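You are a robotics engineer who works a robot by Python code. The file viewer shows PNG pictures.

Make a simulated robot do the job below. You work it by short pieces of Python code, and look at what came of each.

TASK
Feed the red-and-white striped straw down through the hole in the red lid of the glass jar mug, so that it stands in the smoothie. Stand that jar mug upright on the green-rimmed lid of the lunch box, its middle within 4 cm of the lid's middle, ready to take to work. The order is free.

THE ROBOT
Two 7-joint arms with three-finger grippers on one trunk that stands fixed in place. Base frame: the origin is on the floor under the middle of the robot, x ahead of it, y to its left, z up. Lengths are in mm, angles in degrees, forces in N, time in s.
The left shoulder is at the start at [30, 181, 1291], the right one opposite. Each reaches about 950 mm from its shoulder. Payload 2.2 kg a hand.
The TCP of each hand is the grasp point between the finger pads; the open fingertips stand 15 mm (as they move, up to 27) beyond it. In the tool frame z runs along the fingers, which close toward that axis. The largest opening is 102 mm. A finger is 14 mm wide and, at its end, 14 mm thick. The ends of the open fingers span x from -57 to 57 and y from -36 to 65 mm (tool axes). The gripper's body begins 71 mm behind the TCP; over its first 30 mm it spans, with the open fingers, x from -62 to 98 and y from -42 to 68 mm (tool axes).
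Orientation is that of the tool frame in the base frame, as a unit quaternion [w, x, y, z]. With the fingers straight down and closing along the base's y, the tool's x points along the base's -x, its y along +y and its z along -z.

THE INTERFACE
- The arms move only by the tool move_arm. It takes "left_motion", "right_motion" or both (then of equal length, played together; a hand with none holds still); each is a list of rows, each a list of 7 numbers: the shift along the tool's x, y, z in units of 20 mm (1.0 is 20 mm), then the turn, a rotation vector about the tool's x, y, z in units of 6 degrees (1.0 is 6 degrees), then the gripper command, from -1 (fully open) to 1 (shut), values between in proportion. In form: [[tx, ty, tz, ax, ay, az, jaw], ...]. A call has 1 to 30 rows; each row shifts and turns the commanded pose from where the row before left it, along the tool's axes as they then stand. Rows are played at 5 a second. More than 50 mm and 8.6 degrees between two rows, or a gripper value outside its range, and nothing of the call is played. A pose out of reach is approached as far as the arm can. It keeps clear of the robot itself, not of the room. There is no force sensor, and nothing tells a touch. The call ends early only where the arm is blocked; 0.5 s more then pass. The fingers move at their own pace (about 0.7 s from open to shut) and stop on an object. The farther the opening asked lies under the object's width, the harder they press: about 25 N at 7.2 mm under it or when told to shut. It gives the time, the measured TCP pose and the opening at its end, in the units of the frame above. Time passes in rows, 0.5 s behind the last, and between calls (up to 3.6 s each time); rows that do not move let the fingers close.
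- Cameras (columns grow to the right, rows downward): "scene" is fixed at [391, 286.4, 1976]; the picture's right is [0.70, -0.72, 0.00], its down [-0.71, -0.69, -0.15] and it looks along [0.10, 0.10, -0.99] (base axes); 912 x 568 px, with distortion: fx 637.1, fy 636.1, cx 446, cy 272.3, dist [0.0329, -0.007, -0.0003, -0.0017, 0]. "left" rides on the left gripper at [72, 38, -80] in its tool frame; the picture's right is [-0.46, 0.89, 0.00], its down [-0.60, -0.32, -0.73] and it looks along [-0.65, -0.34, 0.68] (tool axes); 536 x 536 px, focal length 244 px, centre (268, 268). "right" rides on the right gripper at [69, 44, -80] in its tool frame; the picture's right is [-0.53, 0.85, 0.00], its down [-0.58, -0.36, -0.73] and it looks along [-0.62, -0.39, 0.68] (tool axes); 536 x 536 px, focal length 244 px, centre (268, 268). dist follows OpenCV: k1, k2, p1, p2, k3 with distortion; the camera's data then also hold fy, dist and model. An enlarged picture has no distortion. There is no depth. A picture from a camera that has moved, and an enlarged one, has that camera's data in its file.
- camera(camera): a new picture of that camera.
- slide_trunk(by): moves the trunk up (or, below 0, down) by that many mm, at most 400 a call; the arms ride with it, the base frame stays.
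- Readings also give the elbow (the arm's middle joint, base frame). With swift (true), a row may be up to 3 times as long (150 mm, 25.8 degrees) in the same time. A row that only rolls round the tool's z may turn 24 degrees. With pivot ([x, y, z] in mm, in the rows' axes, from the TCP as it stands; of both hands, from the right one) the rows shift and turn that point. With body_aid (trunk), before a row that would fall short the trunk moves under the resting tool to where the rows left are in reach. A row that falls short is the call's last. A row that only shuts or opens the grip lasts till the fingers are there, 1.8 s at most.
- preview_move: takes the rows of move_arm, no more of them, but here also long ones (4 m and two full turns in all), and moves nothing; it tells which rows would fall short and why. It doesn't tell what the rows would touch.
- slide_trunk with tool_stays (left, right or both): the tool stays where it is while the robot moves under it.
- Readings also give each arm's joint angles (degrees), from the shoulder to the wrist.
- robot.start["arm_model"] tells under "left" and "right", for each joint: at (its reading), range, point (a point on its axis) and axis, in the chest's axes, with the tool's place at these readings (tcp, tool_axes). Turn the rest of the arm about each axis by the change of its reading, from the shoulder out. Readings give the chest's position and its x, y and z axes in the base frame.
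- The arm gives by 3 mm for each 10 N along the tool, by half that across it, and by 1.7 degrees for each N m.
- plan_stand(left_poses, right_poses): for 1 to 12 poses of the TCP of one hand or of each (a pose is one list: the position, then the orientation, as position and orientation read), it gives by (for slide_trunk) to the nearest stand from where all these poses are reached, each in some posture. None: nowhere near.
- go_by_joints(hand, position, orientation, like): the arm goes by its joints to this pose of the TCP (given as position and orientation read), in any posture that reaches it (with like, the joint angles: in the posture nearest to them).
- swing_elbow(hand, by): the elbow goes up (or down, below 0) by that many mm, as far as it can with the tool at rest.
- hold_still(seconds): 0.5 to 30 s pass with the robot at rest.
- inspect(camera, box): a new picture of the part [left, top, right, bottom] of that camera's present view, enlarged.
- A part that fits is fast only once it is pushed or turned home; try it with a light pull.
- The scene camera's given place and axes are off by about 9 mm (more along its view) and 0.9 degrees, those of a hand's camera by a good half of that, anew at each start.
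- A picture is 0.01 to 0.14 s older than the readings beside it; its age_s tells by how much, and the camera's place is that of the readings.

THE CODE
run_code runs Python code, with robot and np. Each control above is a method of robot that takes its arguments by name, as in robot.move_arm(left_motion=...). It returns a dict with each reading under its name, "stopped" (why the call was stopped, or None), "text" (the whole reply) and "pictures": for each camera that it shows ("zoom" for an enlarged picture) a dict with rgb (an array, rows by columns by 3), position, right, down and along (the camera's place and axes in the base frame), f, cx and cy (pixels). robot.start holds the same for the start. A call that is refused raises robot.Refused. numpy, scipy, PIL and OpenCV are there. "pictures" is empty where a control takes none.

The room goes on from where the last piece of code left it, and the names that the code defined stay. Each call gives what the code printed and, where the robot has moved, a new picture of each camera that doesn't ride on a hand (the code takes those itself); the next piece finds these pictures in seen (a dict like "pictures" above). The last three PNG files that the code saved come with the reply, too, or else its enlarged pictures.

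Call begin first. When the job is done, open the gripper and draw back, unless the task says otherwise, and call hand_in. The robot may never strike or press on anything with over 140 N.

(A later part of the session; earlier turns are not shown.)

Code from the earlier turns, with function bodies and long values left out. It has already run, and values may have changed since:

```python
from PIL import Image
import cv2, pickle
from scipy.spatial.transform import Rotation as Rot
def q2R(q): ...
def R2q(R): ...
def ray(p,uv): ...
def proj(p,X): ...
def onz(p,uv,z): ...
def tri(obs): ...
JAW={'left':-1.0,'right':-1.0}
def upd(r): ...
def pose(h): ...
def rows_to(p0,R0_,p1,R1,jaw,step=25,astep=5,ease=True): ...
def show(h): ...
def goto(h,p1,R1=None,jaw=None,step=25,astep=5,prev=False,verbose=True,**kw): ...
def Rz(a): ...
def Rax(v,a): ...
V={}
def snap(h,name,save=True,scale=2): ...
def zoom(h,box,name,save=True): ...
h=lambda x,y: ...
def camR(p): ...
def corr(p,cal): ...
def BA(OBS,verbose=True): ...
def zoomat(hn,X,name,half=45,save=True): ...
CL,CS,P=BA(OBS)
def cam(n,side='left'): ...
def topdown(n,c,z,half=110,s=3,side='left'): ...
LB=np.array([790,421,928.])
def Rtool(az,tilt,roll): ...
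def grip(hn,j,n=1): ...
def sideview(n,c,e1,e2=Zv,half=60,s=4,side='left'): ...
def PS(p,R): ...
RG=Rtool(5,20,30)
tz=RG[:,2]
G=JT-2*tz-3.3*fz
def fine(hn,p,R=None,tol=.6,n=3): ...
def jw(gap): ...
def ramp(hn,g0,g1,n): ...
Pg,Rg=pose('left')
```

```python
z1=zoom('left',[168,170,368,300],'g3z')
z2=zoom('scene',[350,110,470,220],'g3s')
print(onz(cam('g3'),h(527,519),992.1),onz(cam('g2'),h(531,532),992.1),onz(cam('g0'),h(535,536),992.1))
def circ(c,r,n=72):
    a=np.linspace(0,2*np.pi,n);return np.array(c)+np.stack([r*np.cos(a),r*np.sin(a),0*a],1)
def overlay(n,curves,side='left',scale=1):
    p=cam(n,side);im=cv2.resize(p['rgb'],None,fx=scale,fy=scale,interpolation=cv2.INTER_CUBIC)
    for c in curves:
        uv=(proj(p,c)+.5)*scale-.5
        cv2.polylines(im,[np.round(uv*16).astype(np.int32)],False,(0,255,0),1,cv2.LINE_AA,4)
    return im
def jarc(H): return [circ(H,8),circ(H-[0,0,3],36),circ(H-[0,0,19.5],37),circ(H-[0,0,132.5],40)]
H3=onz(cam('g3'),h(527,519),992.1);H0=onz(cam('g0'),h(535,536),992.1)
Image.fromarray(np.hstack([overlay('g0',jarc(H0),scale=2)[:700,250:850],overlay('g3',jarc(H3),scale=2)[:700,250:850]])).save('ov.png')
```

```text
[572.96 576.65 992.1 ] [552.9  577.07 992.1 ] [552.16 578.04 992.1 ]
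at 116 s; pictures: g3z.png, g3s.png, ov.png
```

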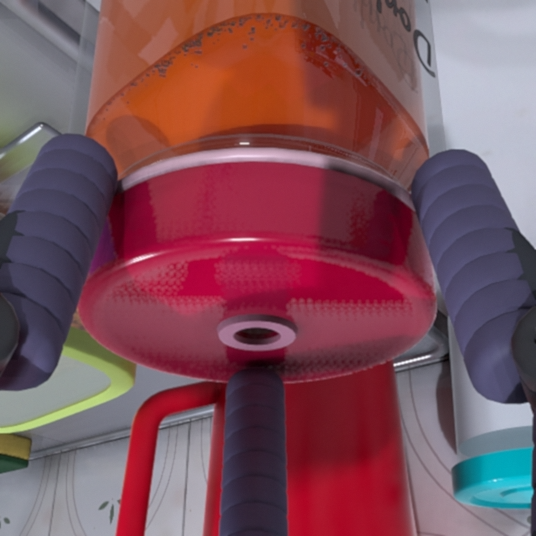

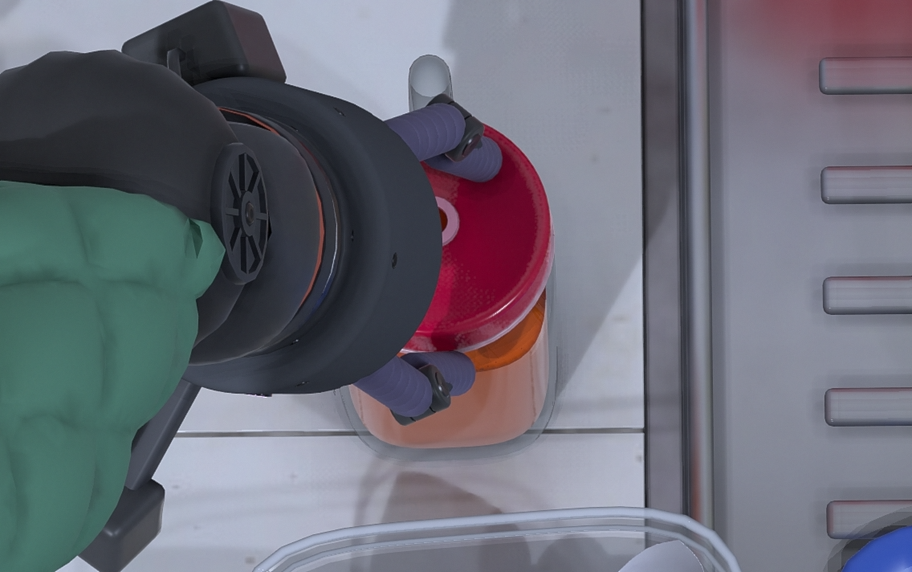

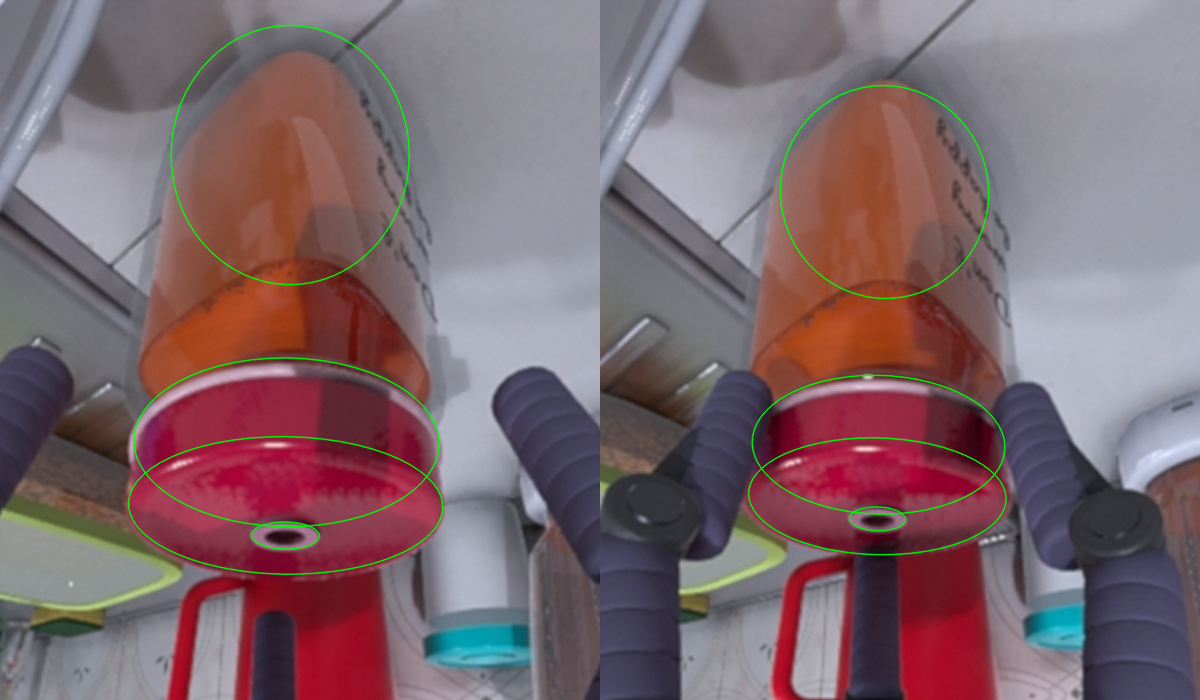

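```python
ramp('left',59,66,8)
snap('left','g4')
ramp('left',69,90,8)
snap('left','g5');
```

```text
left [ 549.9  576.5 1003.9] z [ 0.34  0.02 -0.94] x [-0.77 -0.57 -0.29] gap 64.5 J [41.5, 24.2, 43.7, 51.5, -3.3, 31.6, -8.0] elb [229.0, 417.9, 1423.0]
left [ 550.7  577.3 1003.4] z [ 0.34  0.02 -0.94] x [-0.77 -0.57 -0.3 ] gap 87.9 J [41.5, 24.2, 43.6, 51.5, -3.4, 31.4, -7.9] elb [227.8, 416.4, 1424.9]
at 122 s; pictures: scene, g4.png, g5.png
```

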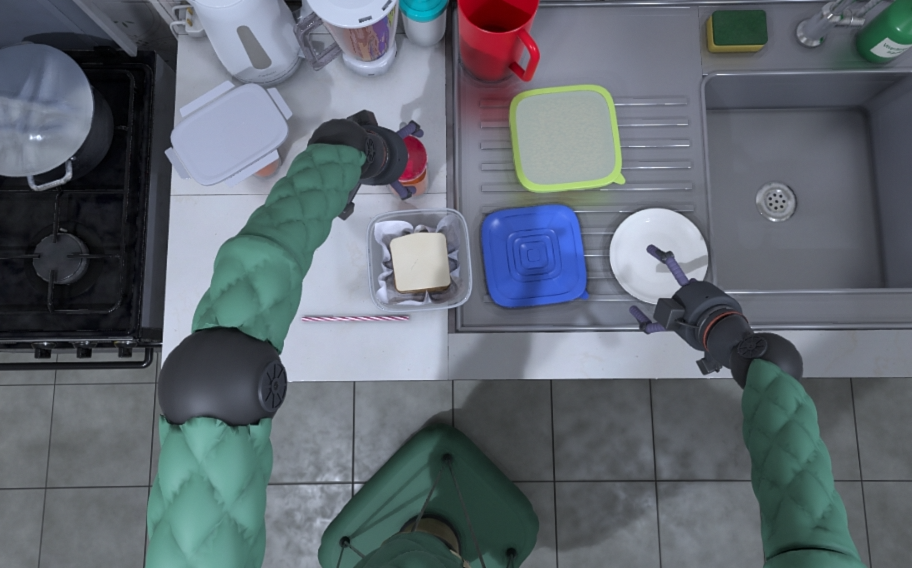

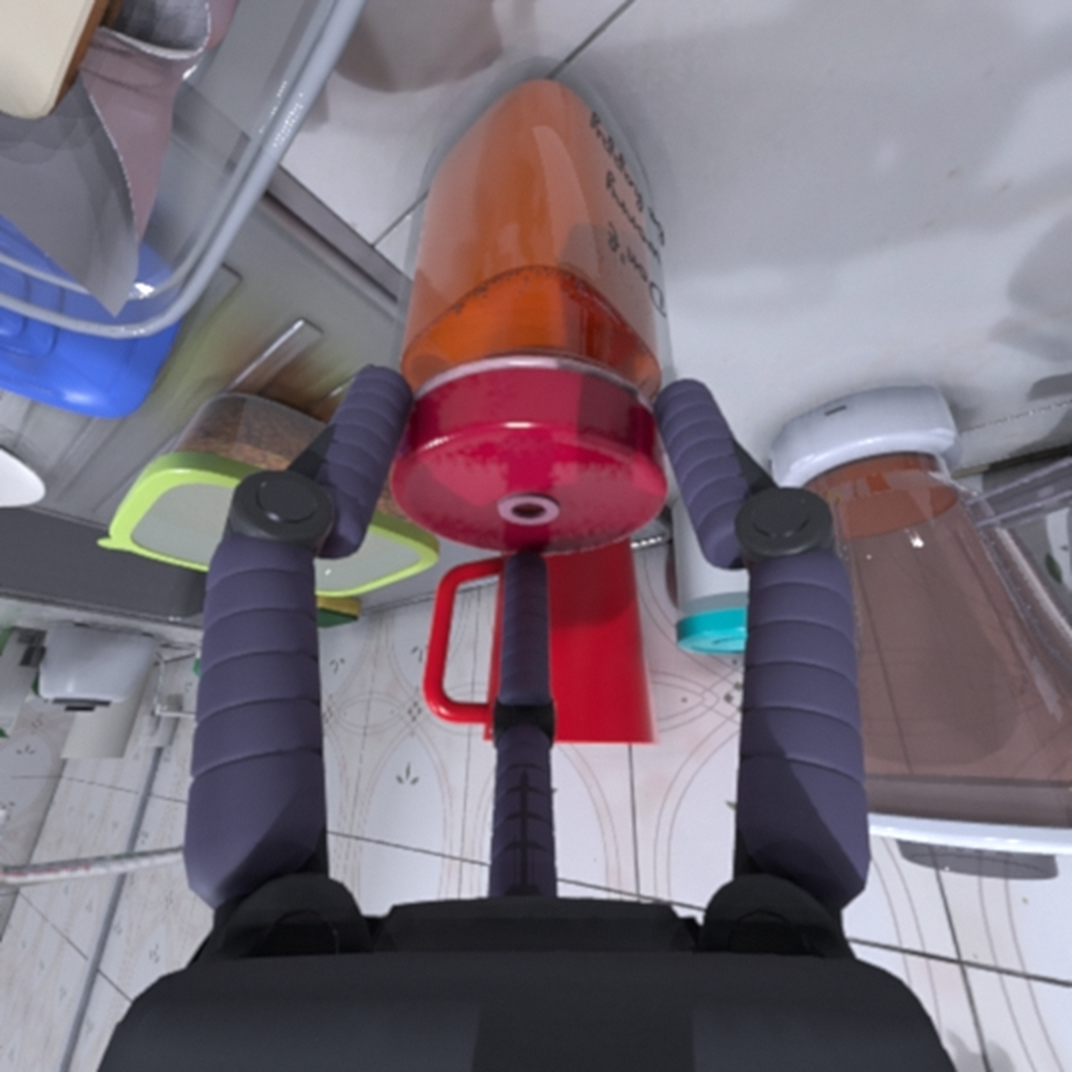

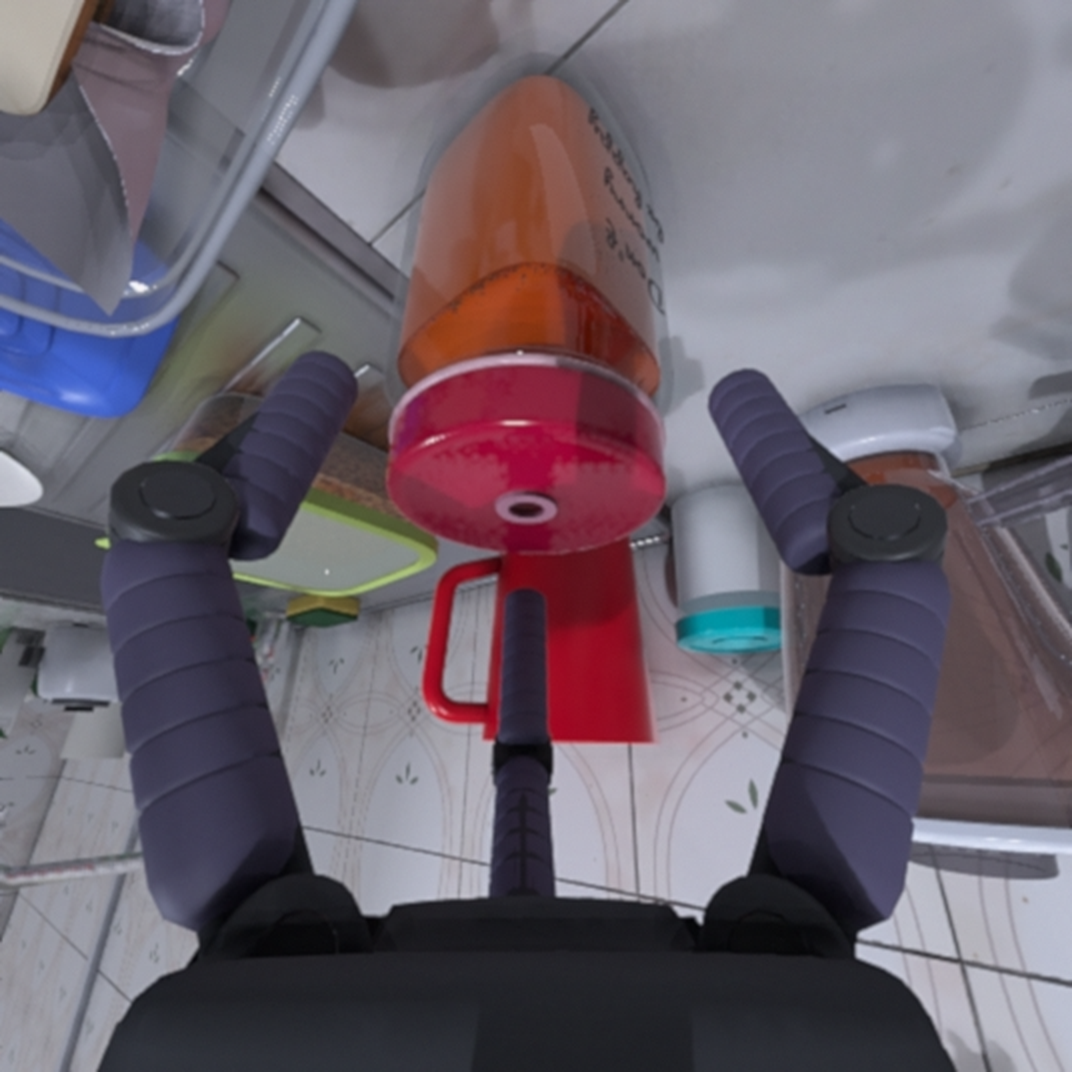

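```python
ramp('left',96,102,2)
p0,R0_=pose('left')
goto('left',p0-70*R0_[:,2],step=15)
Hn=onz(cam('g5'),h(526,507),992.1);print(Hn)
goto('left',[Hn[0],Hn[1],1080],Rtool(42,0,-30))
zoomat('left',Hn-[0,0,40],'j1',half=90)
goto('left',[Hn[0]-60,Hn[1]+60,1100],Rtool(42,0,-30))
zoom('scene',[350,105,470,215],'sj2')
print(onz(cam('sj2'),(440,250),992.1))
```

```text
left [ 550.4  577.  1003. ] z [ 0.34  0.02 -0.94] x [-0.77 -0.57 -0.29] gap 99.5 J [41.5, 24.3, 43.6, 51.5, -3.4, 31.5, -7.9] elb [227.8, 416.4, 1424.9]
left [ 525.2  574.9 1070.2] z [ 0.34  0.02 -0.94] x [-0.77 -0.57 -0.29] gap 99.5 J [41.3, 12.6, 48.0, 54.9, -3.2, 35.4, -8.0] elb [197.2, 402.2, 1470.9]
   err [-1.57 -0.47  1.33] [0. 0. 0.]
[561.7  575.47 992.1 ]
left [ 562.1  576.6 1079.7] z [ 0.01  0.01 -1.  ] x [-0.98 -0.21 -0.01] gap 99.5 J [34.5, 34.6, 30.7, 38.7, -18.3, 64.7, -16.2] elb [271.3, 403.9, 1422.7]
   err [ 0.4   1.13 -0.3 ] [ 0.38 -0.31  0.17]
left [ 502.4  635.3 1101.3] z [ 0.  0. -1.] x [-0.98 -0.21 -0.  ] gap 99.5 J [41.2, 30.2, 29.9, 41.2, -16.4, 65.8, -24.1] elb [238.7, 429.4, 1440.2]
   err [ 0.7  -0.17  1.3 ] [0.   0.   0.17]
[570.57 575.67 992.1 ]
at 129 s; pictures: scene, j1.png, sj2.png
```

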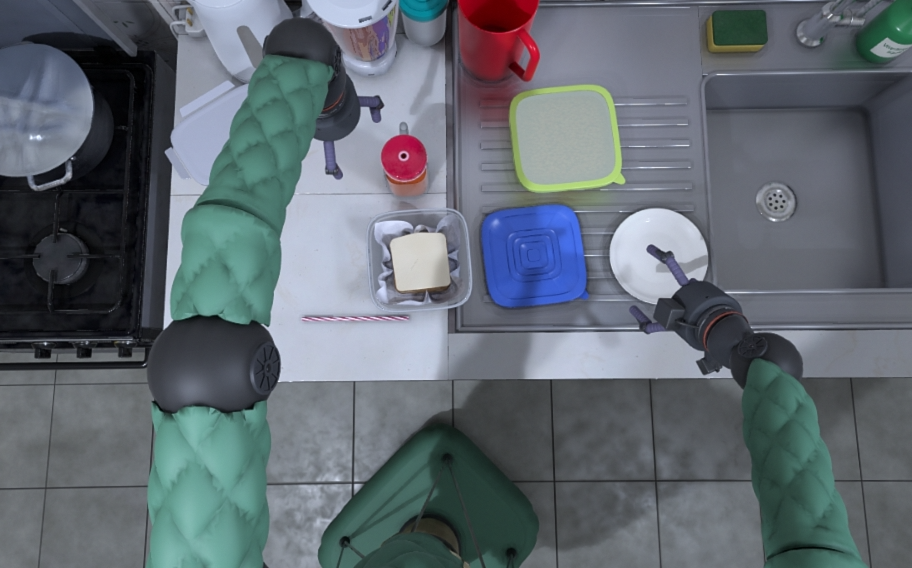

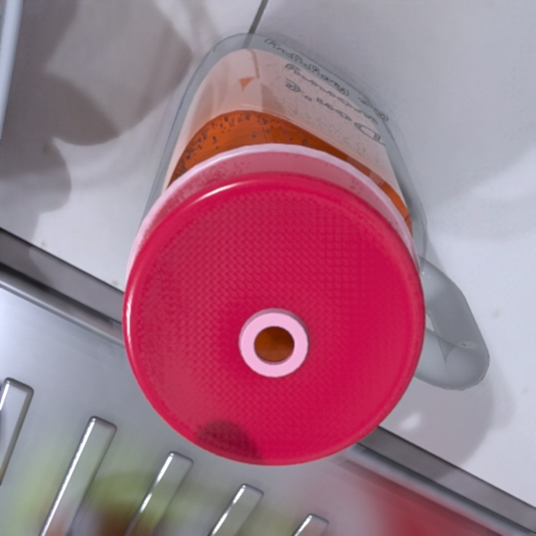

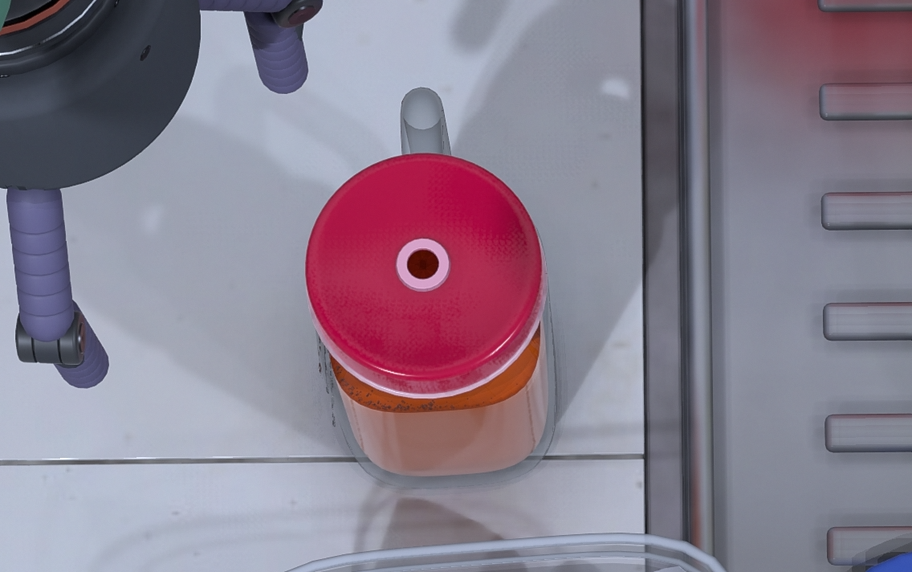

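```python
print(onz(cam('sj2'),(423,264),992.1),onz(cam('j1'),(273,344),992.1))
Hh,e=tri([(cam('sj2'),(422,108)),(cam('j1'),(462,362))]);print(Hh,e)
Hn=(onz(cam('sj2'),(423,264),992.1)+onz(cam('j1'),(273,344),992.1))/2
print('handle az',np.degrees(np.arctan2(*(Hh-Hn)[[1,0]])))
ims=[topdown(n,Hn,z,70,4) for n,z in (('sj2',955),('j1',955),('sj2',862))]
for im in ims:
    cv2.line(im,(0,280),(560,280),(0,255,0));cv2.line(im,(280,0),(280,560),(0,255,0))
    cv2.rectangle(im,(280-144,280-144),(280+144,280+144),(0,255,0))
Image.fromarray(np.hstack(ims)).save('td.png')
```

```text
[563.78 576.25 992.1 ] [563.56 575.92 992.1 ]
[608.62 626.55 944.87] [0.67 0.67]
handle az 48.303210468243066
at 129 s; pictures: td.png
```

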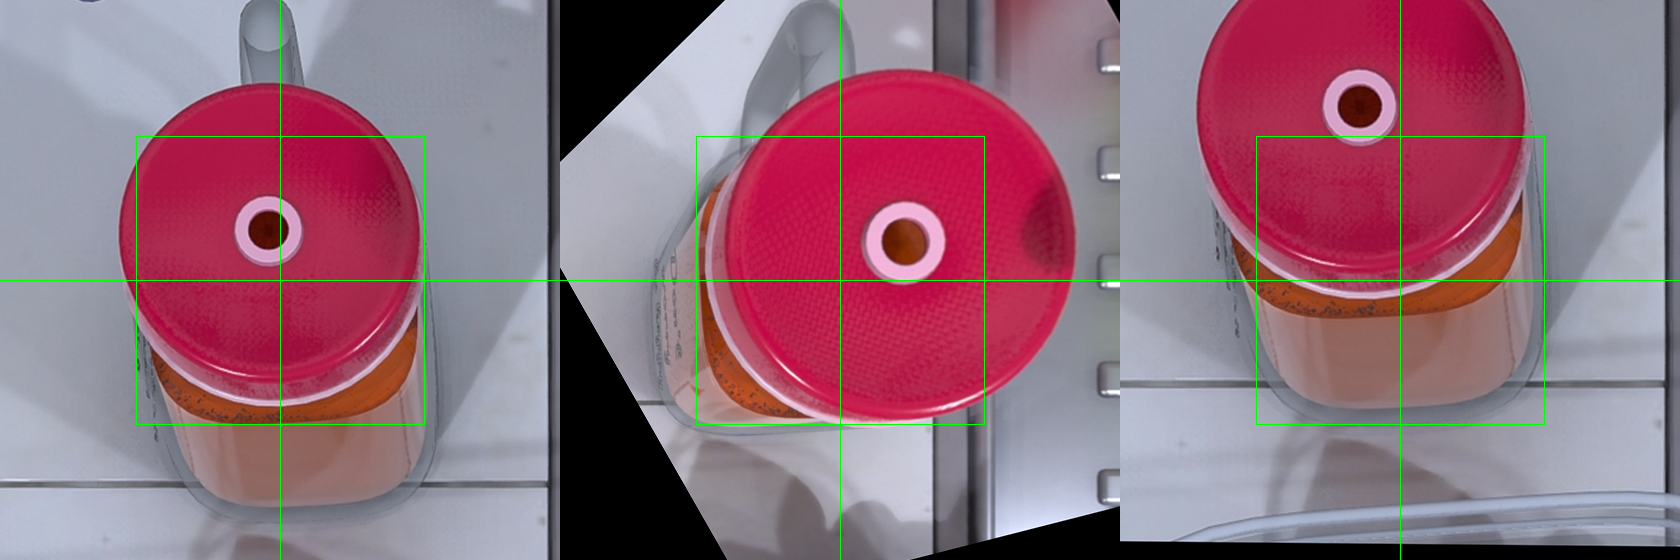

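```python
RG=Rtool(48,0,-30);d48=np.array([np.cos(np.radians(48)),np.sin(np.radians(48)),0])
G=Hn+3*d48;G[2]=959
goto('left',G+[0,0,120],RG)
goto('left',G+[0,0,60],RG,step=15)
fine('left',G+[0,0,60],RG,tol=1.0,n=2)
goto('left',G+[0,0,25],RG,step=8)
snap('left','h0')
```

```text
left [ 563.6  577.7 1078.7] z [-0. -0. -1.] x [-0.95 -0.3   0.  ] gap 99.5 J [34.5, 36.5, 29.0, 37.9, -17.8, 65.9, -11.1] elb [275.6, 404.3, 1420.0]
   err [-2.08 -0.62 -0.3 ] [-0.24  0.08 -0.39]
left [ 567.4  578.2 1018.2] z [ 0.  0. -1.] x [-0.95 -0.31 -0.  ] gap 99.5 J [35.8, 42.2, 29.3, 36.0, -18.7, 61.4, -10.2] elb [286.2, 411.4, 1385.1]
   err [ 1.72 -0.12 -0.8 ] [ 0.24 -0.08  0.3 ]
left [ 563.5  579.4 1020.1] z [ 0. -0. -1.] x [-0.95 -0.3  -0.  ] gap 99.5 J [36.1, 41.7, 29.4, 36.4, -18.1, 61.2, -11.2] elb [285.0, 410.8, 1385.8]
   err [-2.18  1.08  1.1 ]
left [566.5 578.2 982.1] z [-0.  0. -1.] x [-0.95 -0.31  0.  ] gap 99.5 J [36.7, 46.2, 28.8, 34.5, -18.8, 59.5, -10.5] elb [290.9, 415.0, 1360.1]
   err [ 0.82 -0.12 -1.9 ] [0.08 0.24 0.3 ]
at 136 s; pictures: scene, h0.png
```

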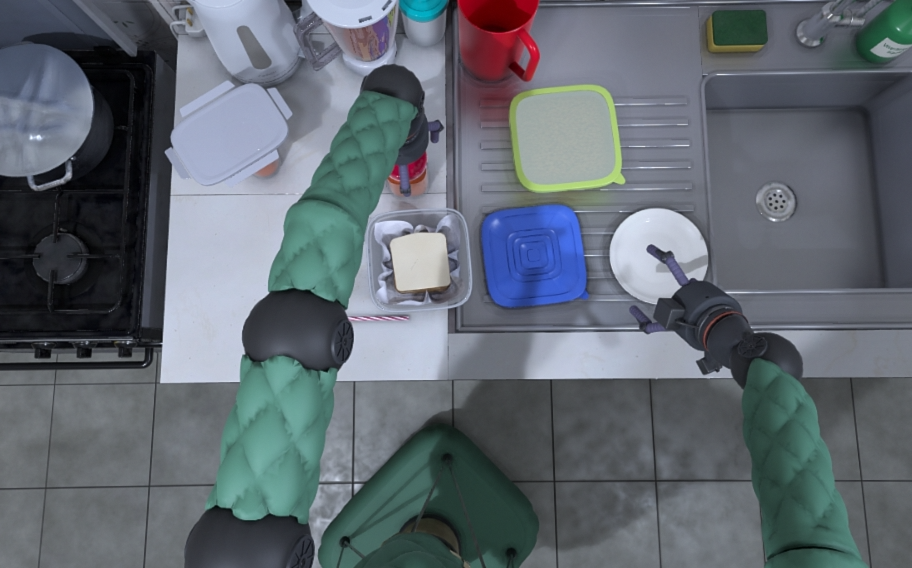

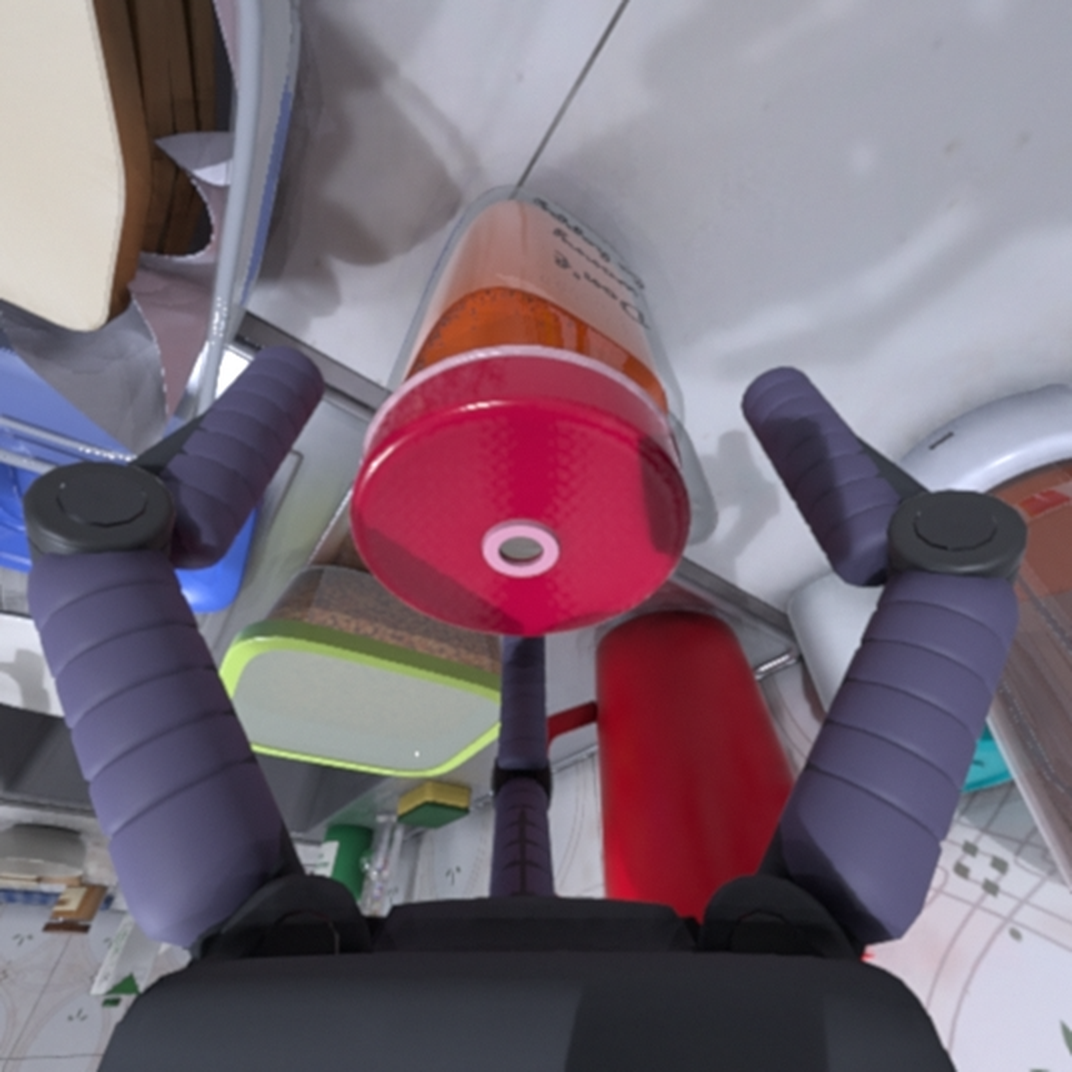

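```python
print(onz(cam('h0'),h(521,549),992.1))
CMD={'left':(G+[0.5,0,24],RG.copy())}
def go(hn,p1=None,R1=None,jaw=None,step=25,astep=5,d=None,verbose=True,**kw):
    # moves from the tracked commanded pose, so that noise in the readings does not enter
    p0,R0_=CMD[hn]
    p1=np.array(p1,float) if p1 is not None else p0+(np.array(d,float) if d is not None else 0)
    if R1 is None:R1=R0_
    if jaw is None:jaw=JAW[hn]
    rows=rows_to(p0,R0_,p1,R1,jaw,step,astep);JAW[hn]=jaw
    for i in range(0,len(rows),30):
        r=upd(robot.move_arm(**{hn+'_motion':rows[i:i+30]},**kw))
        p,R=pose(hn)
        if r['stopped'] or 'short' in r['text']:
            print('STOPPED',r['stopped'],r['text']);CMD[hn]=(p,R);raise RuntimeError('stopped')
    CMD[hn]=(p1,R1)
    if verbose:
        show(hn);print('   err',p-p1,np.degrees(Rot.from_matrix(R@R1.T).as_rotvec()))
    if np.linalg.norm(p-p1)>7: raise RuntimeError('large error')
    return r
go('left',G,step=6)
ramp('left',96,84,3)
snap('left','h1')
ramp('left',80,60,7)
snap('left','h2');
```

```text
[562.36 574.94 992.1 ]
left [563.9 577.3 959.4] z [-0.  0. -1.] x [-0.95 -0.31  0.  ] gap 99.5 J [37.3, 48.7, 28.7, 33.6, -19.0, 57.7, -10.4] elb [295.1, 415.4, 1345.3]
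   err [-1.78 -1.02  0.4 ] [0.19 0.26 0.3 ]
left [564.6 577.5 958.2] z [-0.  0. -1.] x [-0.95 -0.31  0.  ] gap 81.4 J [37.3, 48.7, 28.8, 33.7, -19.0, 57.7, -10.4] elb [295.0, 414.7, 1346.0]
left [564.8 577.5 959.3] z [-0.01  0.   -1.  ] x [-0.95 -0.31  0.01] gap 75.5 J [37.3, 48.6, 28.7, 33.8, -19.0, 57.9, -10.3] elb [293.2, 415.5, 1349.3]
at 141 s; pictures: scene, h1.png, h2.png
```

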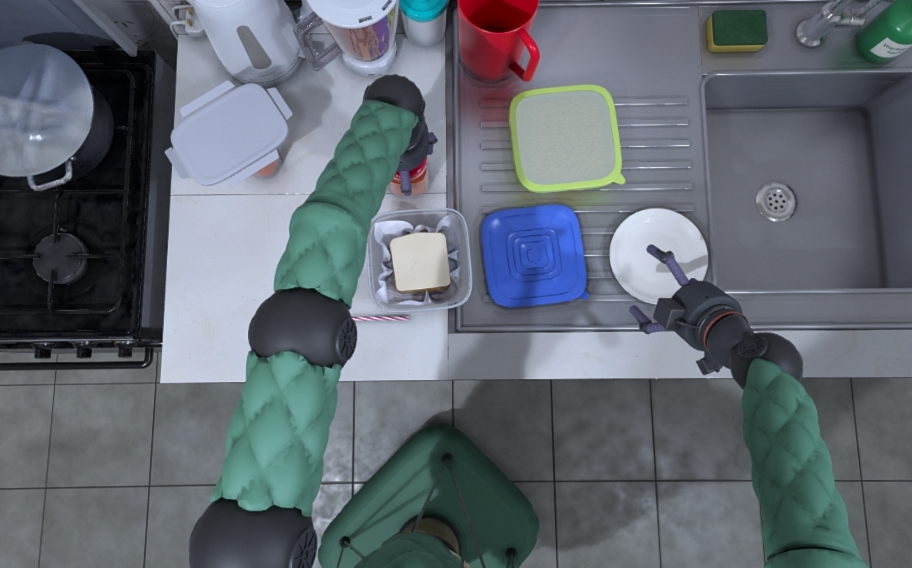

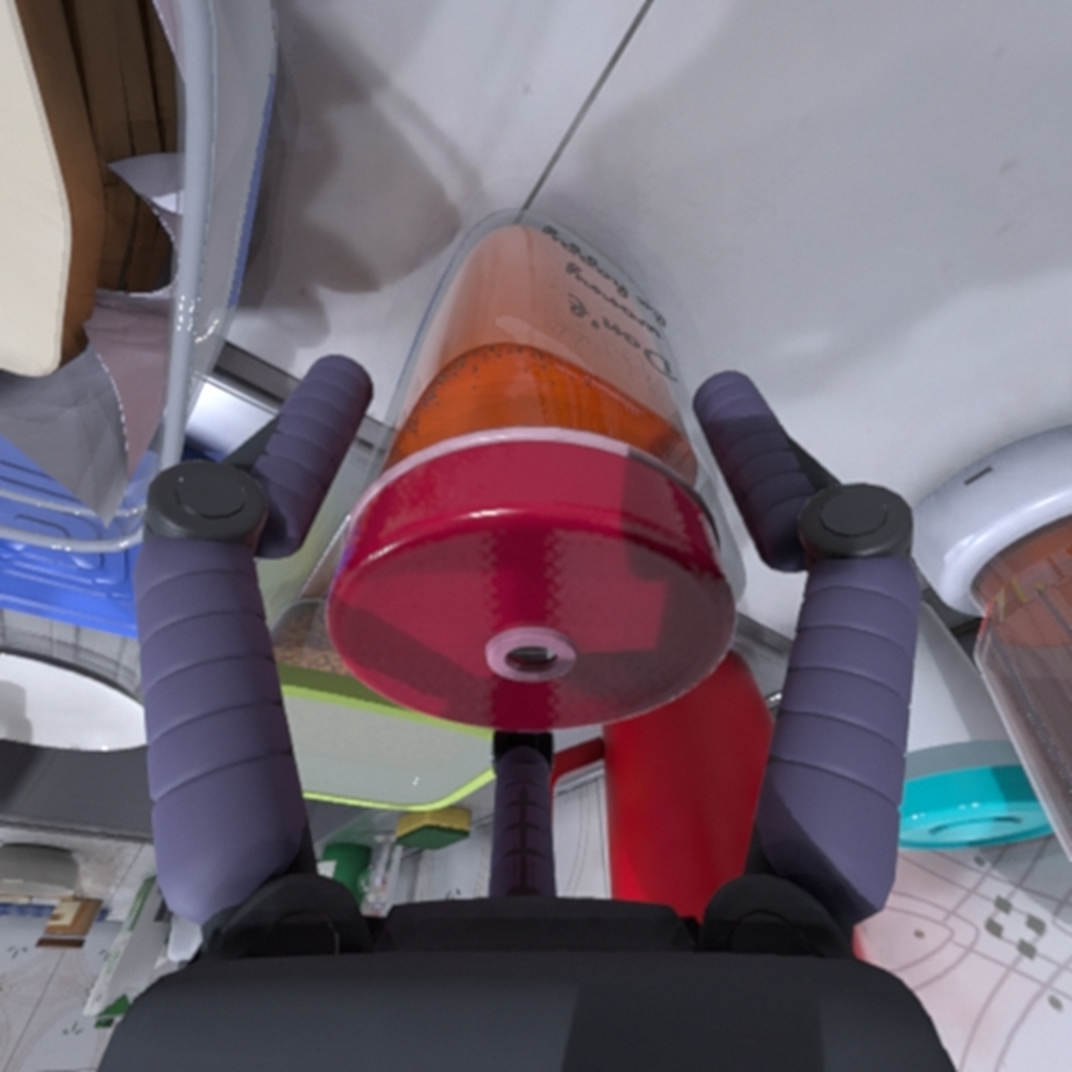

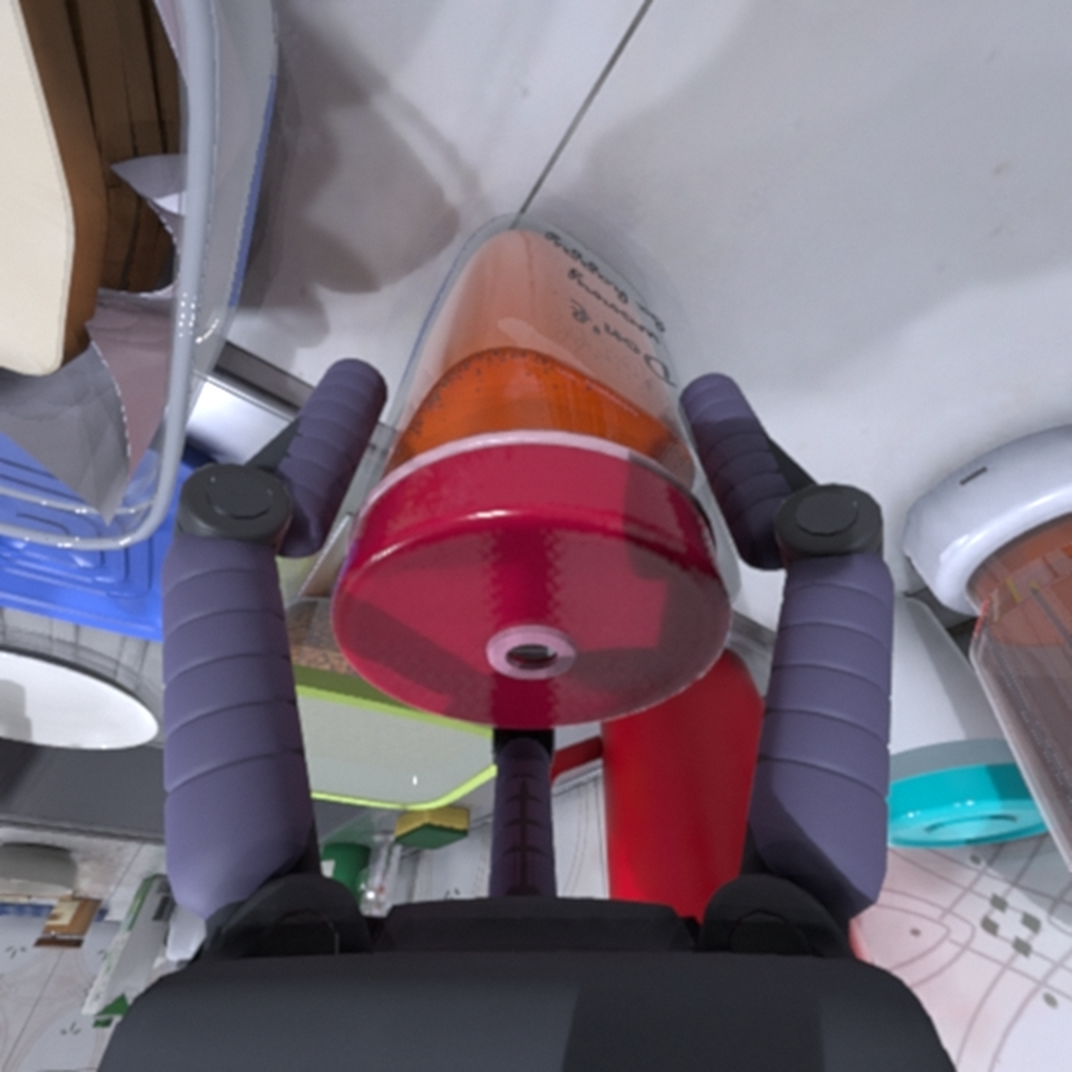

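```python
Pg,Rg=pose('left')
go('left',d=[0,0,12],step=4,jaw=jw(50))
snap('left','h3',False)
upd(robot.hold_still(seconds=4.0));show('left')
snap('left','h4');
def holepix(n,guess,r=22):
    im=V[n]['rgb'].astype(float);u,v=[int(x) for x in guess]
    c=im[v-r:v+r,u-r-8:u+r+8];m=(c[...,1]>110)&(c[...,0]>170)
    yy,xx=np.nonzero(m);return xx.mean()+u-r-8,yy.mean()+v-r,m.sum()
for n in('h2','h3','h4'):print(n,holepix(n,(265,326)))
```

```text
left [565.9 577.7 968.2] z [-0.01  0.   -1.  ] x [-0.95 -0.32  0.01] gap 75.5 J [37.0, 47.4, 28.7, 34.4, -18.9, 58.5, -10.3] elb [294.8, 413.8, 1353.5]
   err [ 0.22 -0.62 -2.8 ] [0.04 0.47 0.42]
left [565.8 577.6 968.3] z [-0.01  0.   -1.  ] x [-0.95 -0.32  0.01] gap 75.5 J [37.0, 47.4, 28.7, 34.4, -18.9, 58.5, -10.3] elb [294.8, 413.8, 1353.5]
h2 (np.float64(254.5887445887446), np.float64(323.08658008658006), np.int64(231))
h3 (np.float64(252.01111111111112), np.float64(324.31666666666666), np.int64(180))
h4 (np.float64(251.0), np.float64(324.5432098765432), np.int64(81))
at 147 s; pictures: scene, h4.png
```

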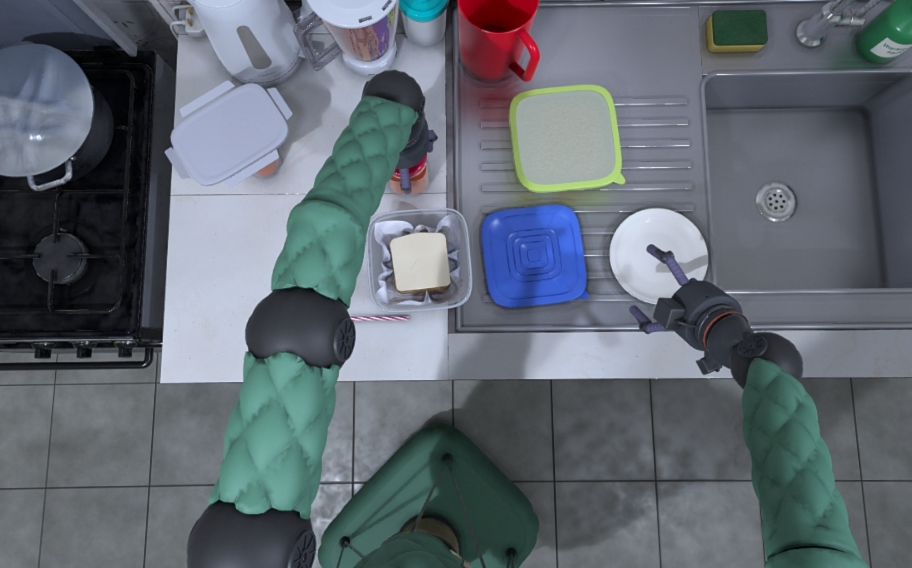

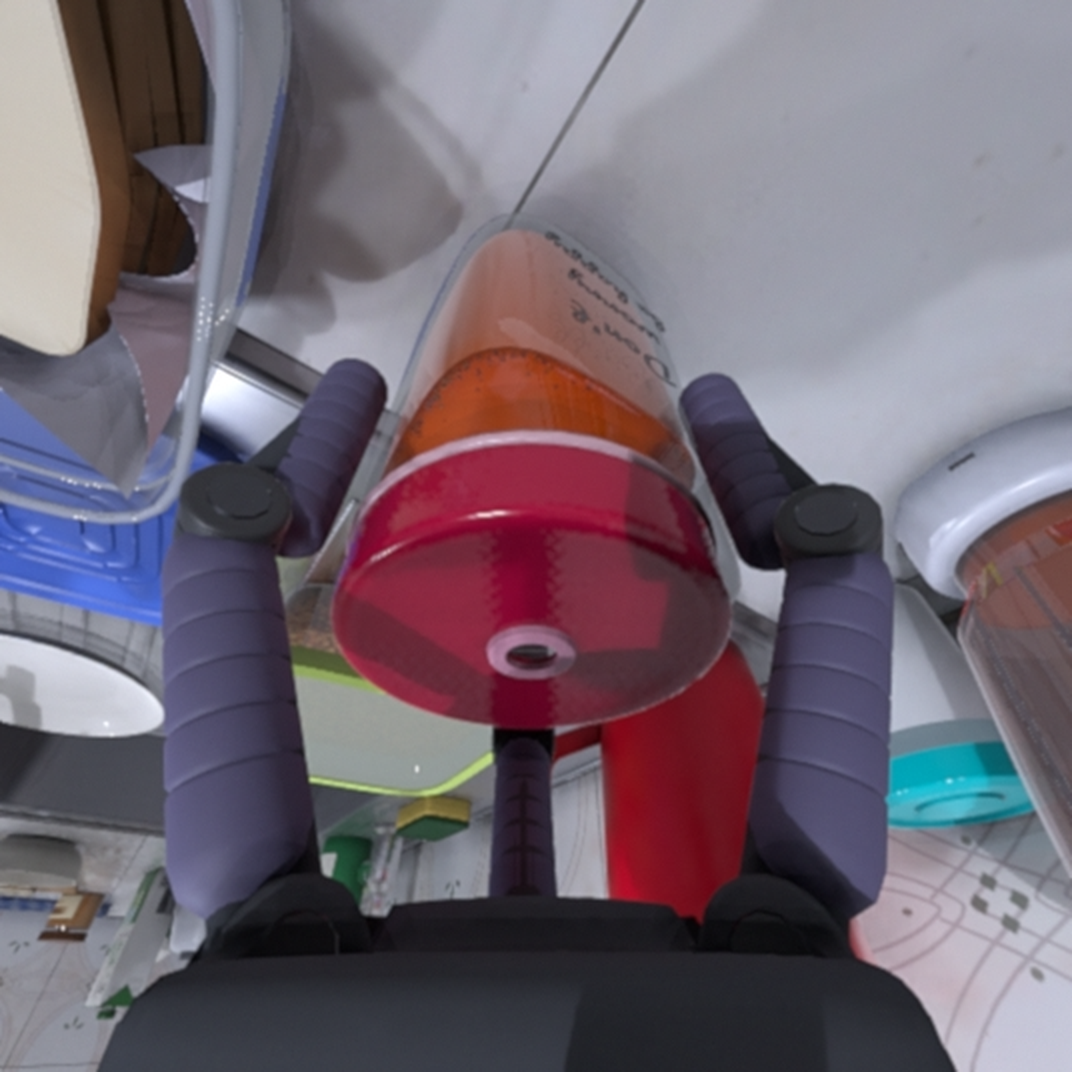

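```python
go('left',d=[0,0,110],step=15)
SH=np.array([29,181.5,0]);az=17.5;da=np.array([np.cos(np.radians(az)),np.sin(np.radians(az)),0])
RP=Rtool(az,12,-30)
TP=SH+765*da;TP[2]=1032;print(TP)
mid=SH+700*da+[0,20,1080]
p0,R0_=CMD['left']
rows=rows_to(p0,R0_,mid,Rtool(az,5,-30),JAW['left'],45,8,False)+rows_to(mid,Rtool(az,5,-30),TP+[0,0,35],RP,JAW['left'],45,8,False)+rows_to(TP+[0,0,35],RP,TP,RP,JAW['left'],45,8,False)
print(robot.preview_move(left_motion=rows)['text'])
snap('left','h5');snap('right','r3');
```

```text
left [ 567.3  578.5 1080.3] z [-0.01  0.   -1.  ] x [-0.95 -0.32  0.01] gap 75.5 J [34.1, 36.8, 28.0, 37.5, -18.1, 67.3, -10.3] elb [276.0, 405.4, 1412.8]
   err [ 1.62  0.18 -0.7 ] [0.04 0.47 0.42]
[ 758.59  411.54 1032.  ]
every row is in reach
at 149 s; pictures: scene, h5.png, r3.png
```

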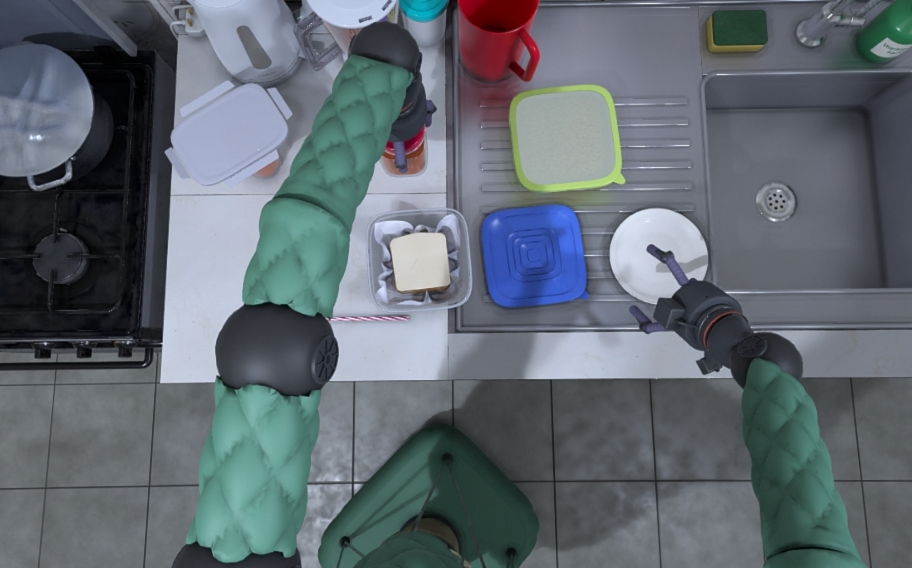

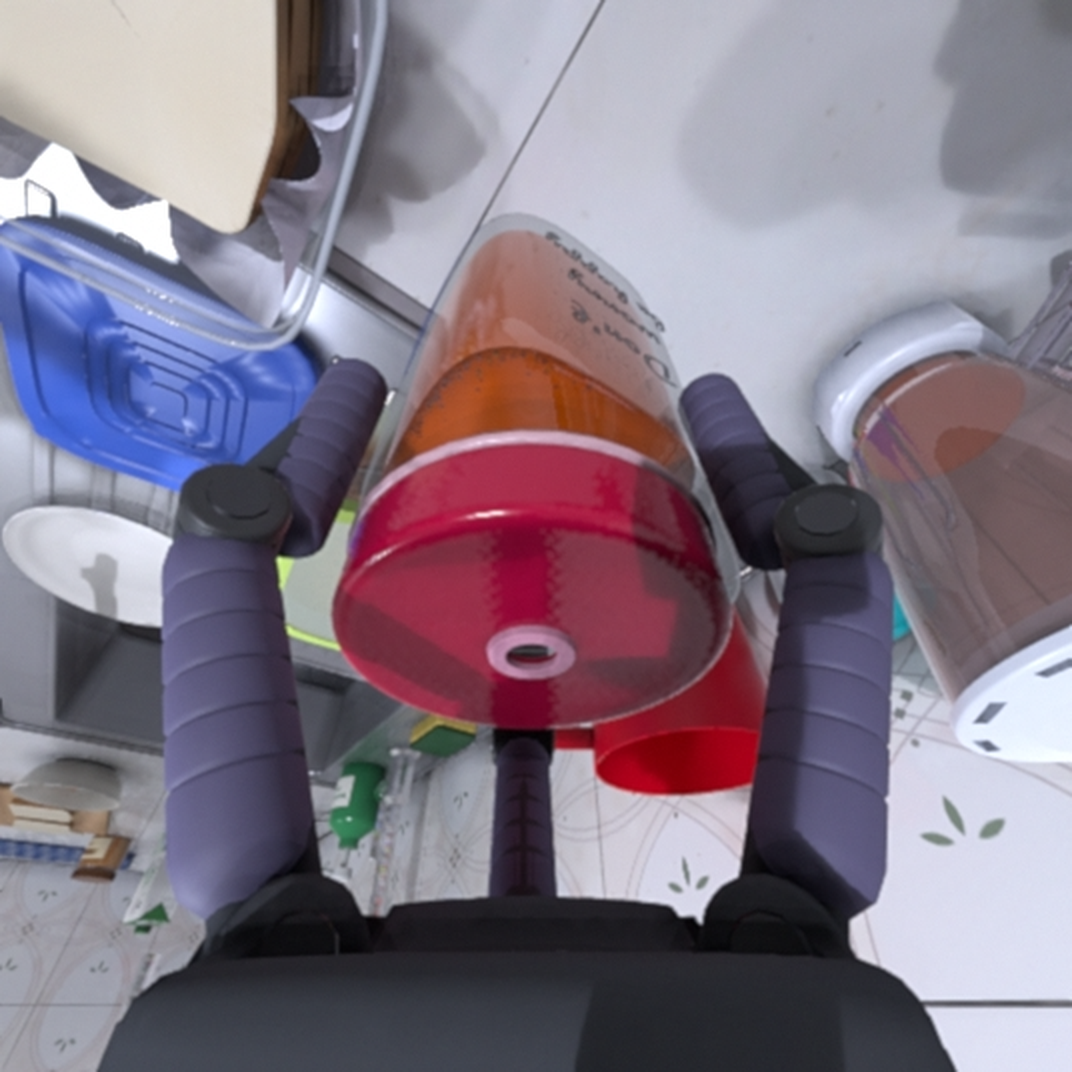

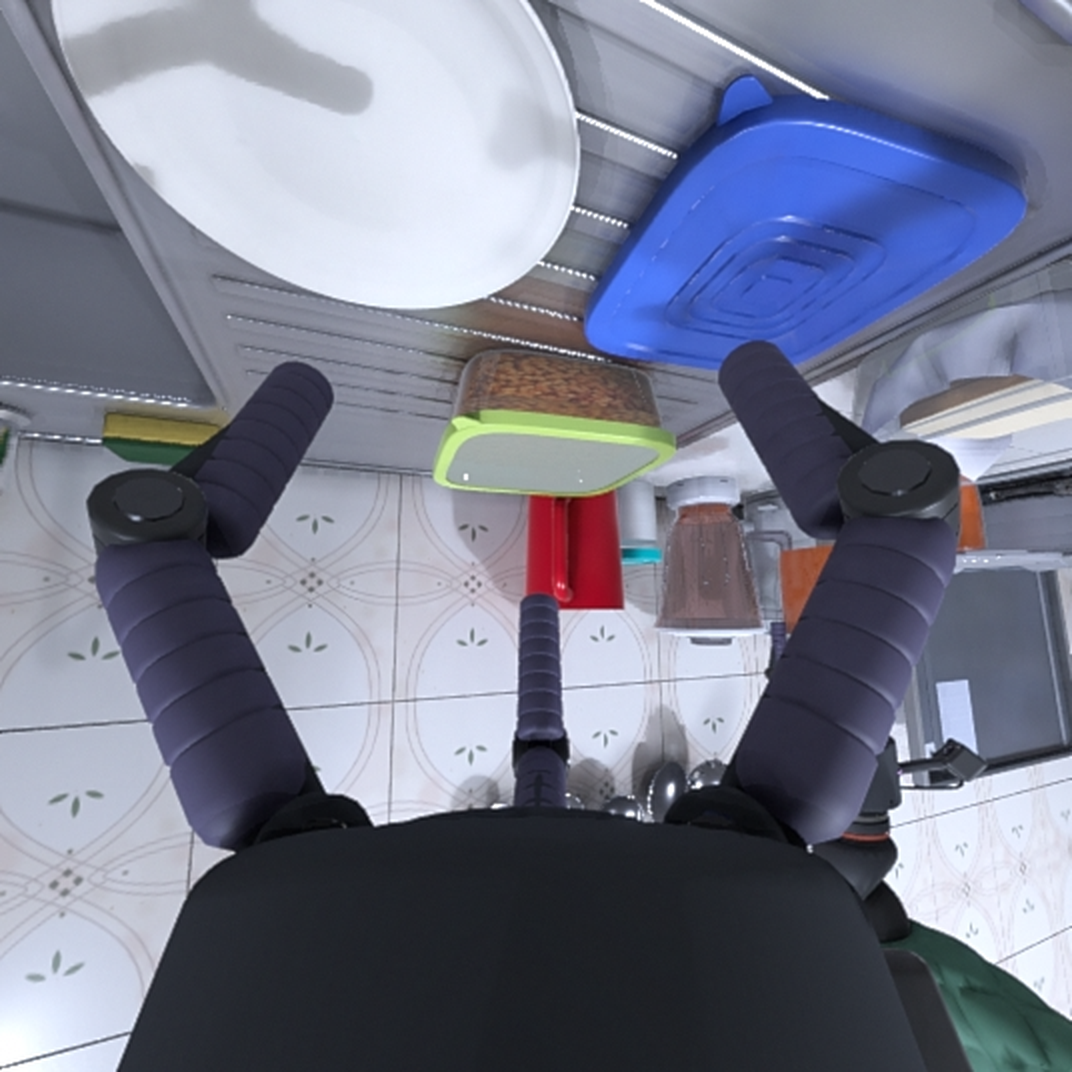

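```python
goto('right',[720,170,1020],Rtool(74,48,32))
go('left',mid,Rtool(az,5,-30),step=16,astep=3)
go('left',TP+[0,0,35],RP,step=10,astep=2)
zoomat('right',LB+[0,0,70],'p0',half=85)
snap('left','h6');
```

```text
right [ 719.2  168.7 1022. ] z [ 0.2   0.72 -0.67] x [ 0.36 -0.69 -0.63] gap 100.0 J [-11.9, 71.6, 16.2, 42.7, 39.8, 38.2, -126.2] elb [388.8, -118.4, 1342.1]
   err [-0.8 -1.3  2. ] [0.11 0.21 0.39]
left [ 697.1  412.2 1078.5] z [ 0.08  0.03 -1.  ] x [-0.98  0.21 -0.07] gap 75.5 J [17.4, 48.9, 22.9, 32.3, -20.9, 66.0, -23.1] elb [346.0, 322.1, 1391.8]
   err [ 0.5   0.21 -1.5 ] [-0.04  0.45  0.67]
left [ 759.7  412.  1065.3] z [ 0.19  0.06 -0.98] x [-0.96  0.22 -0.17] gap 75.5 J [16.4, 65.2, 11.4, 20.5, -20.8, 65.9, -24.8] elb [375.3, 305.1, 1335.2]
   err [ 1.11  0.46 -1.7 ] [-0.12  0.42  0.38]
at 157 s; pictures: scene, p0.png, h6.png
```

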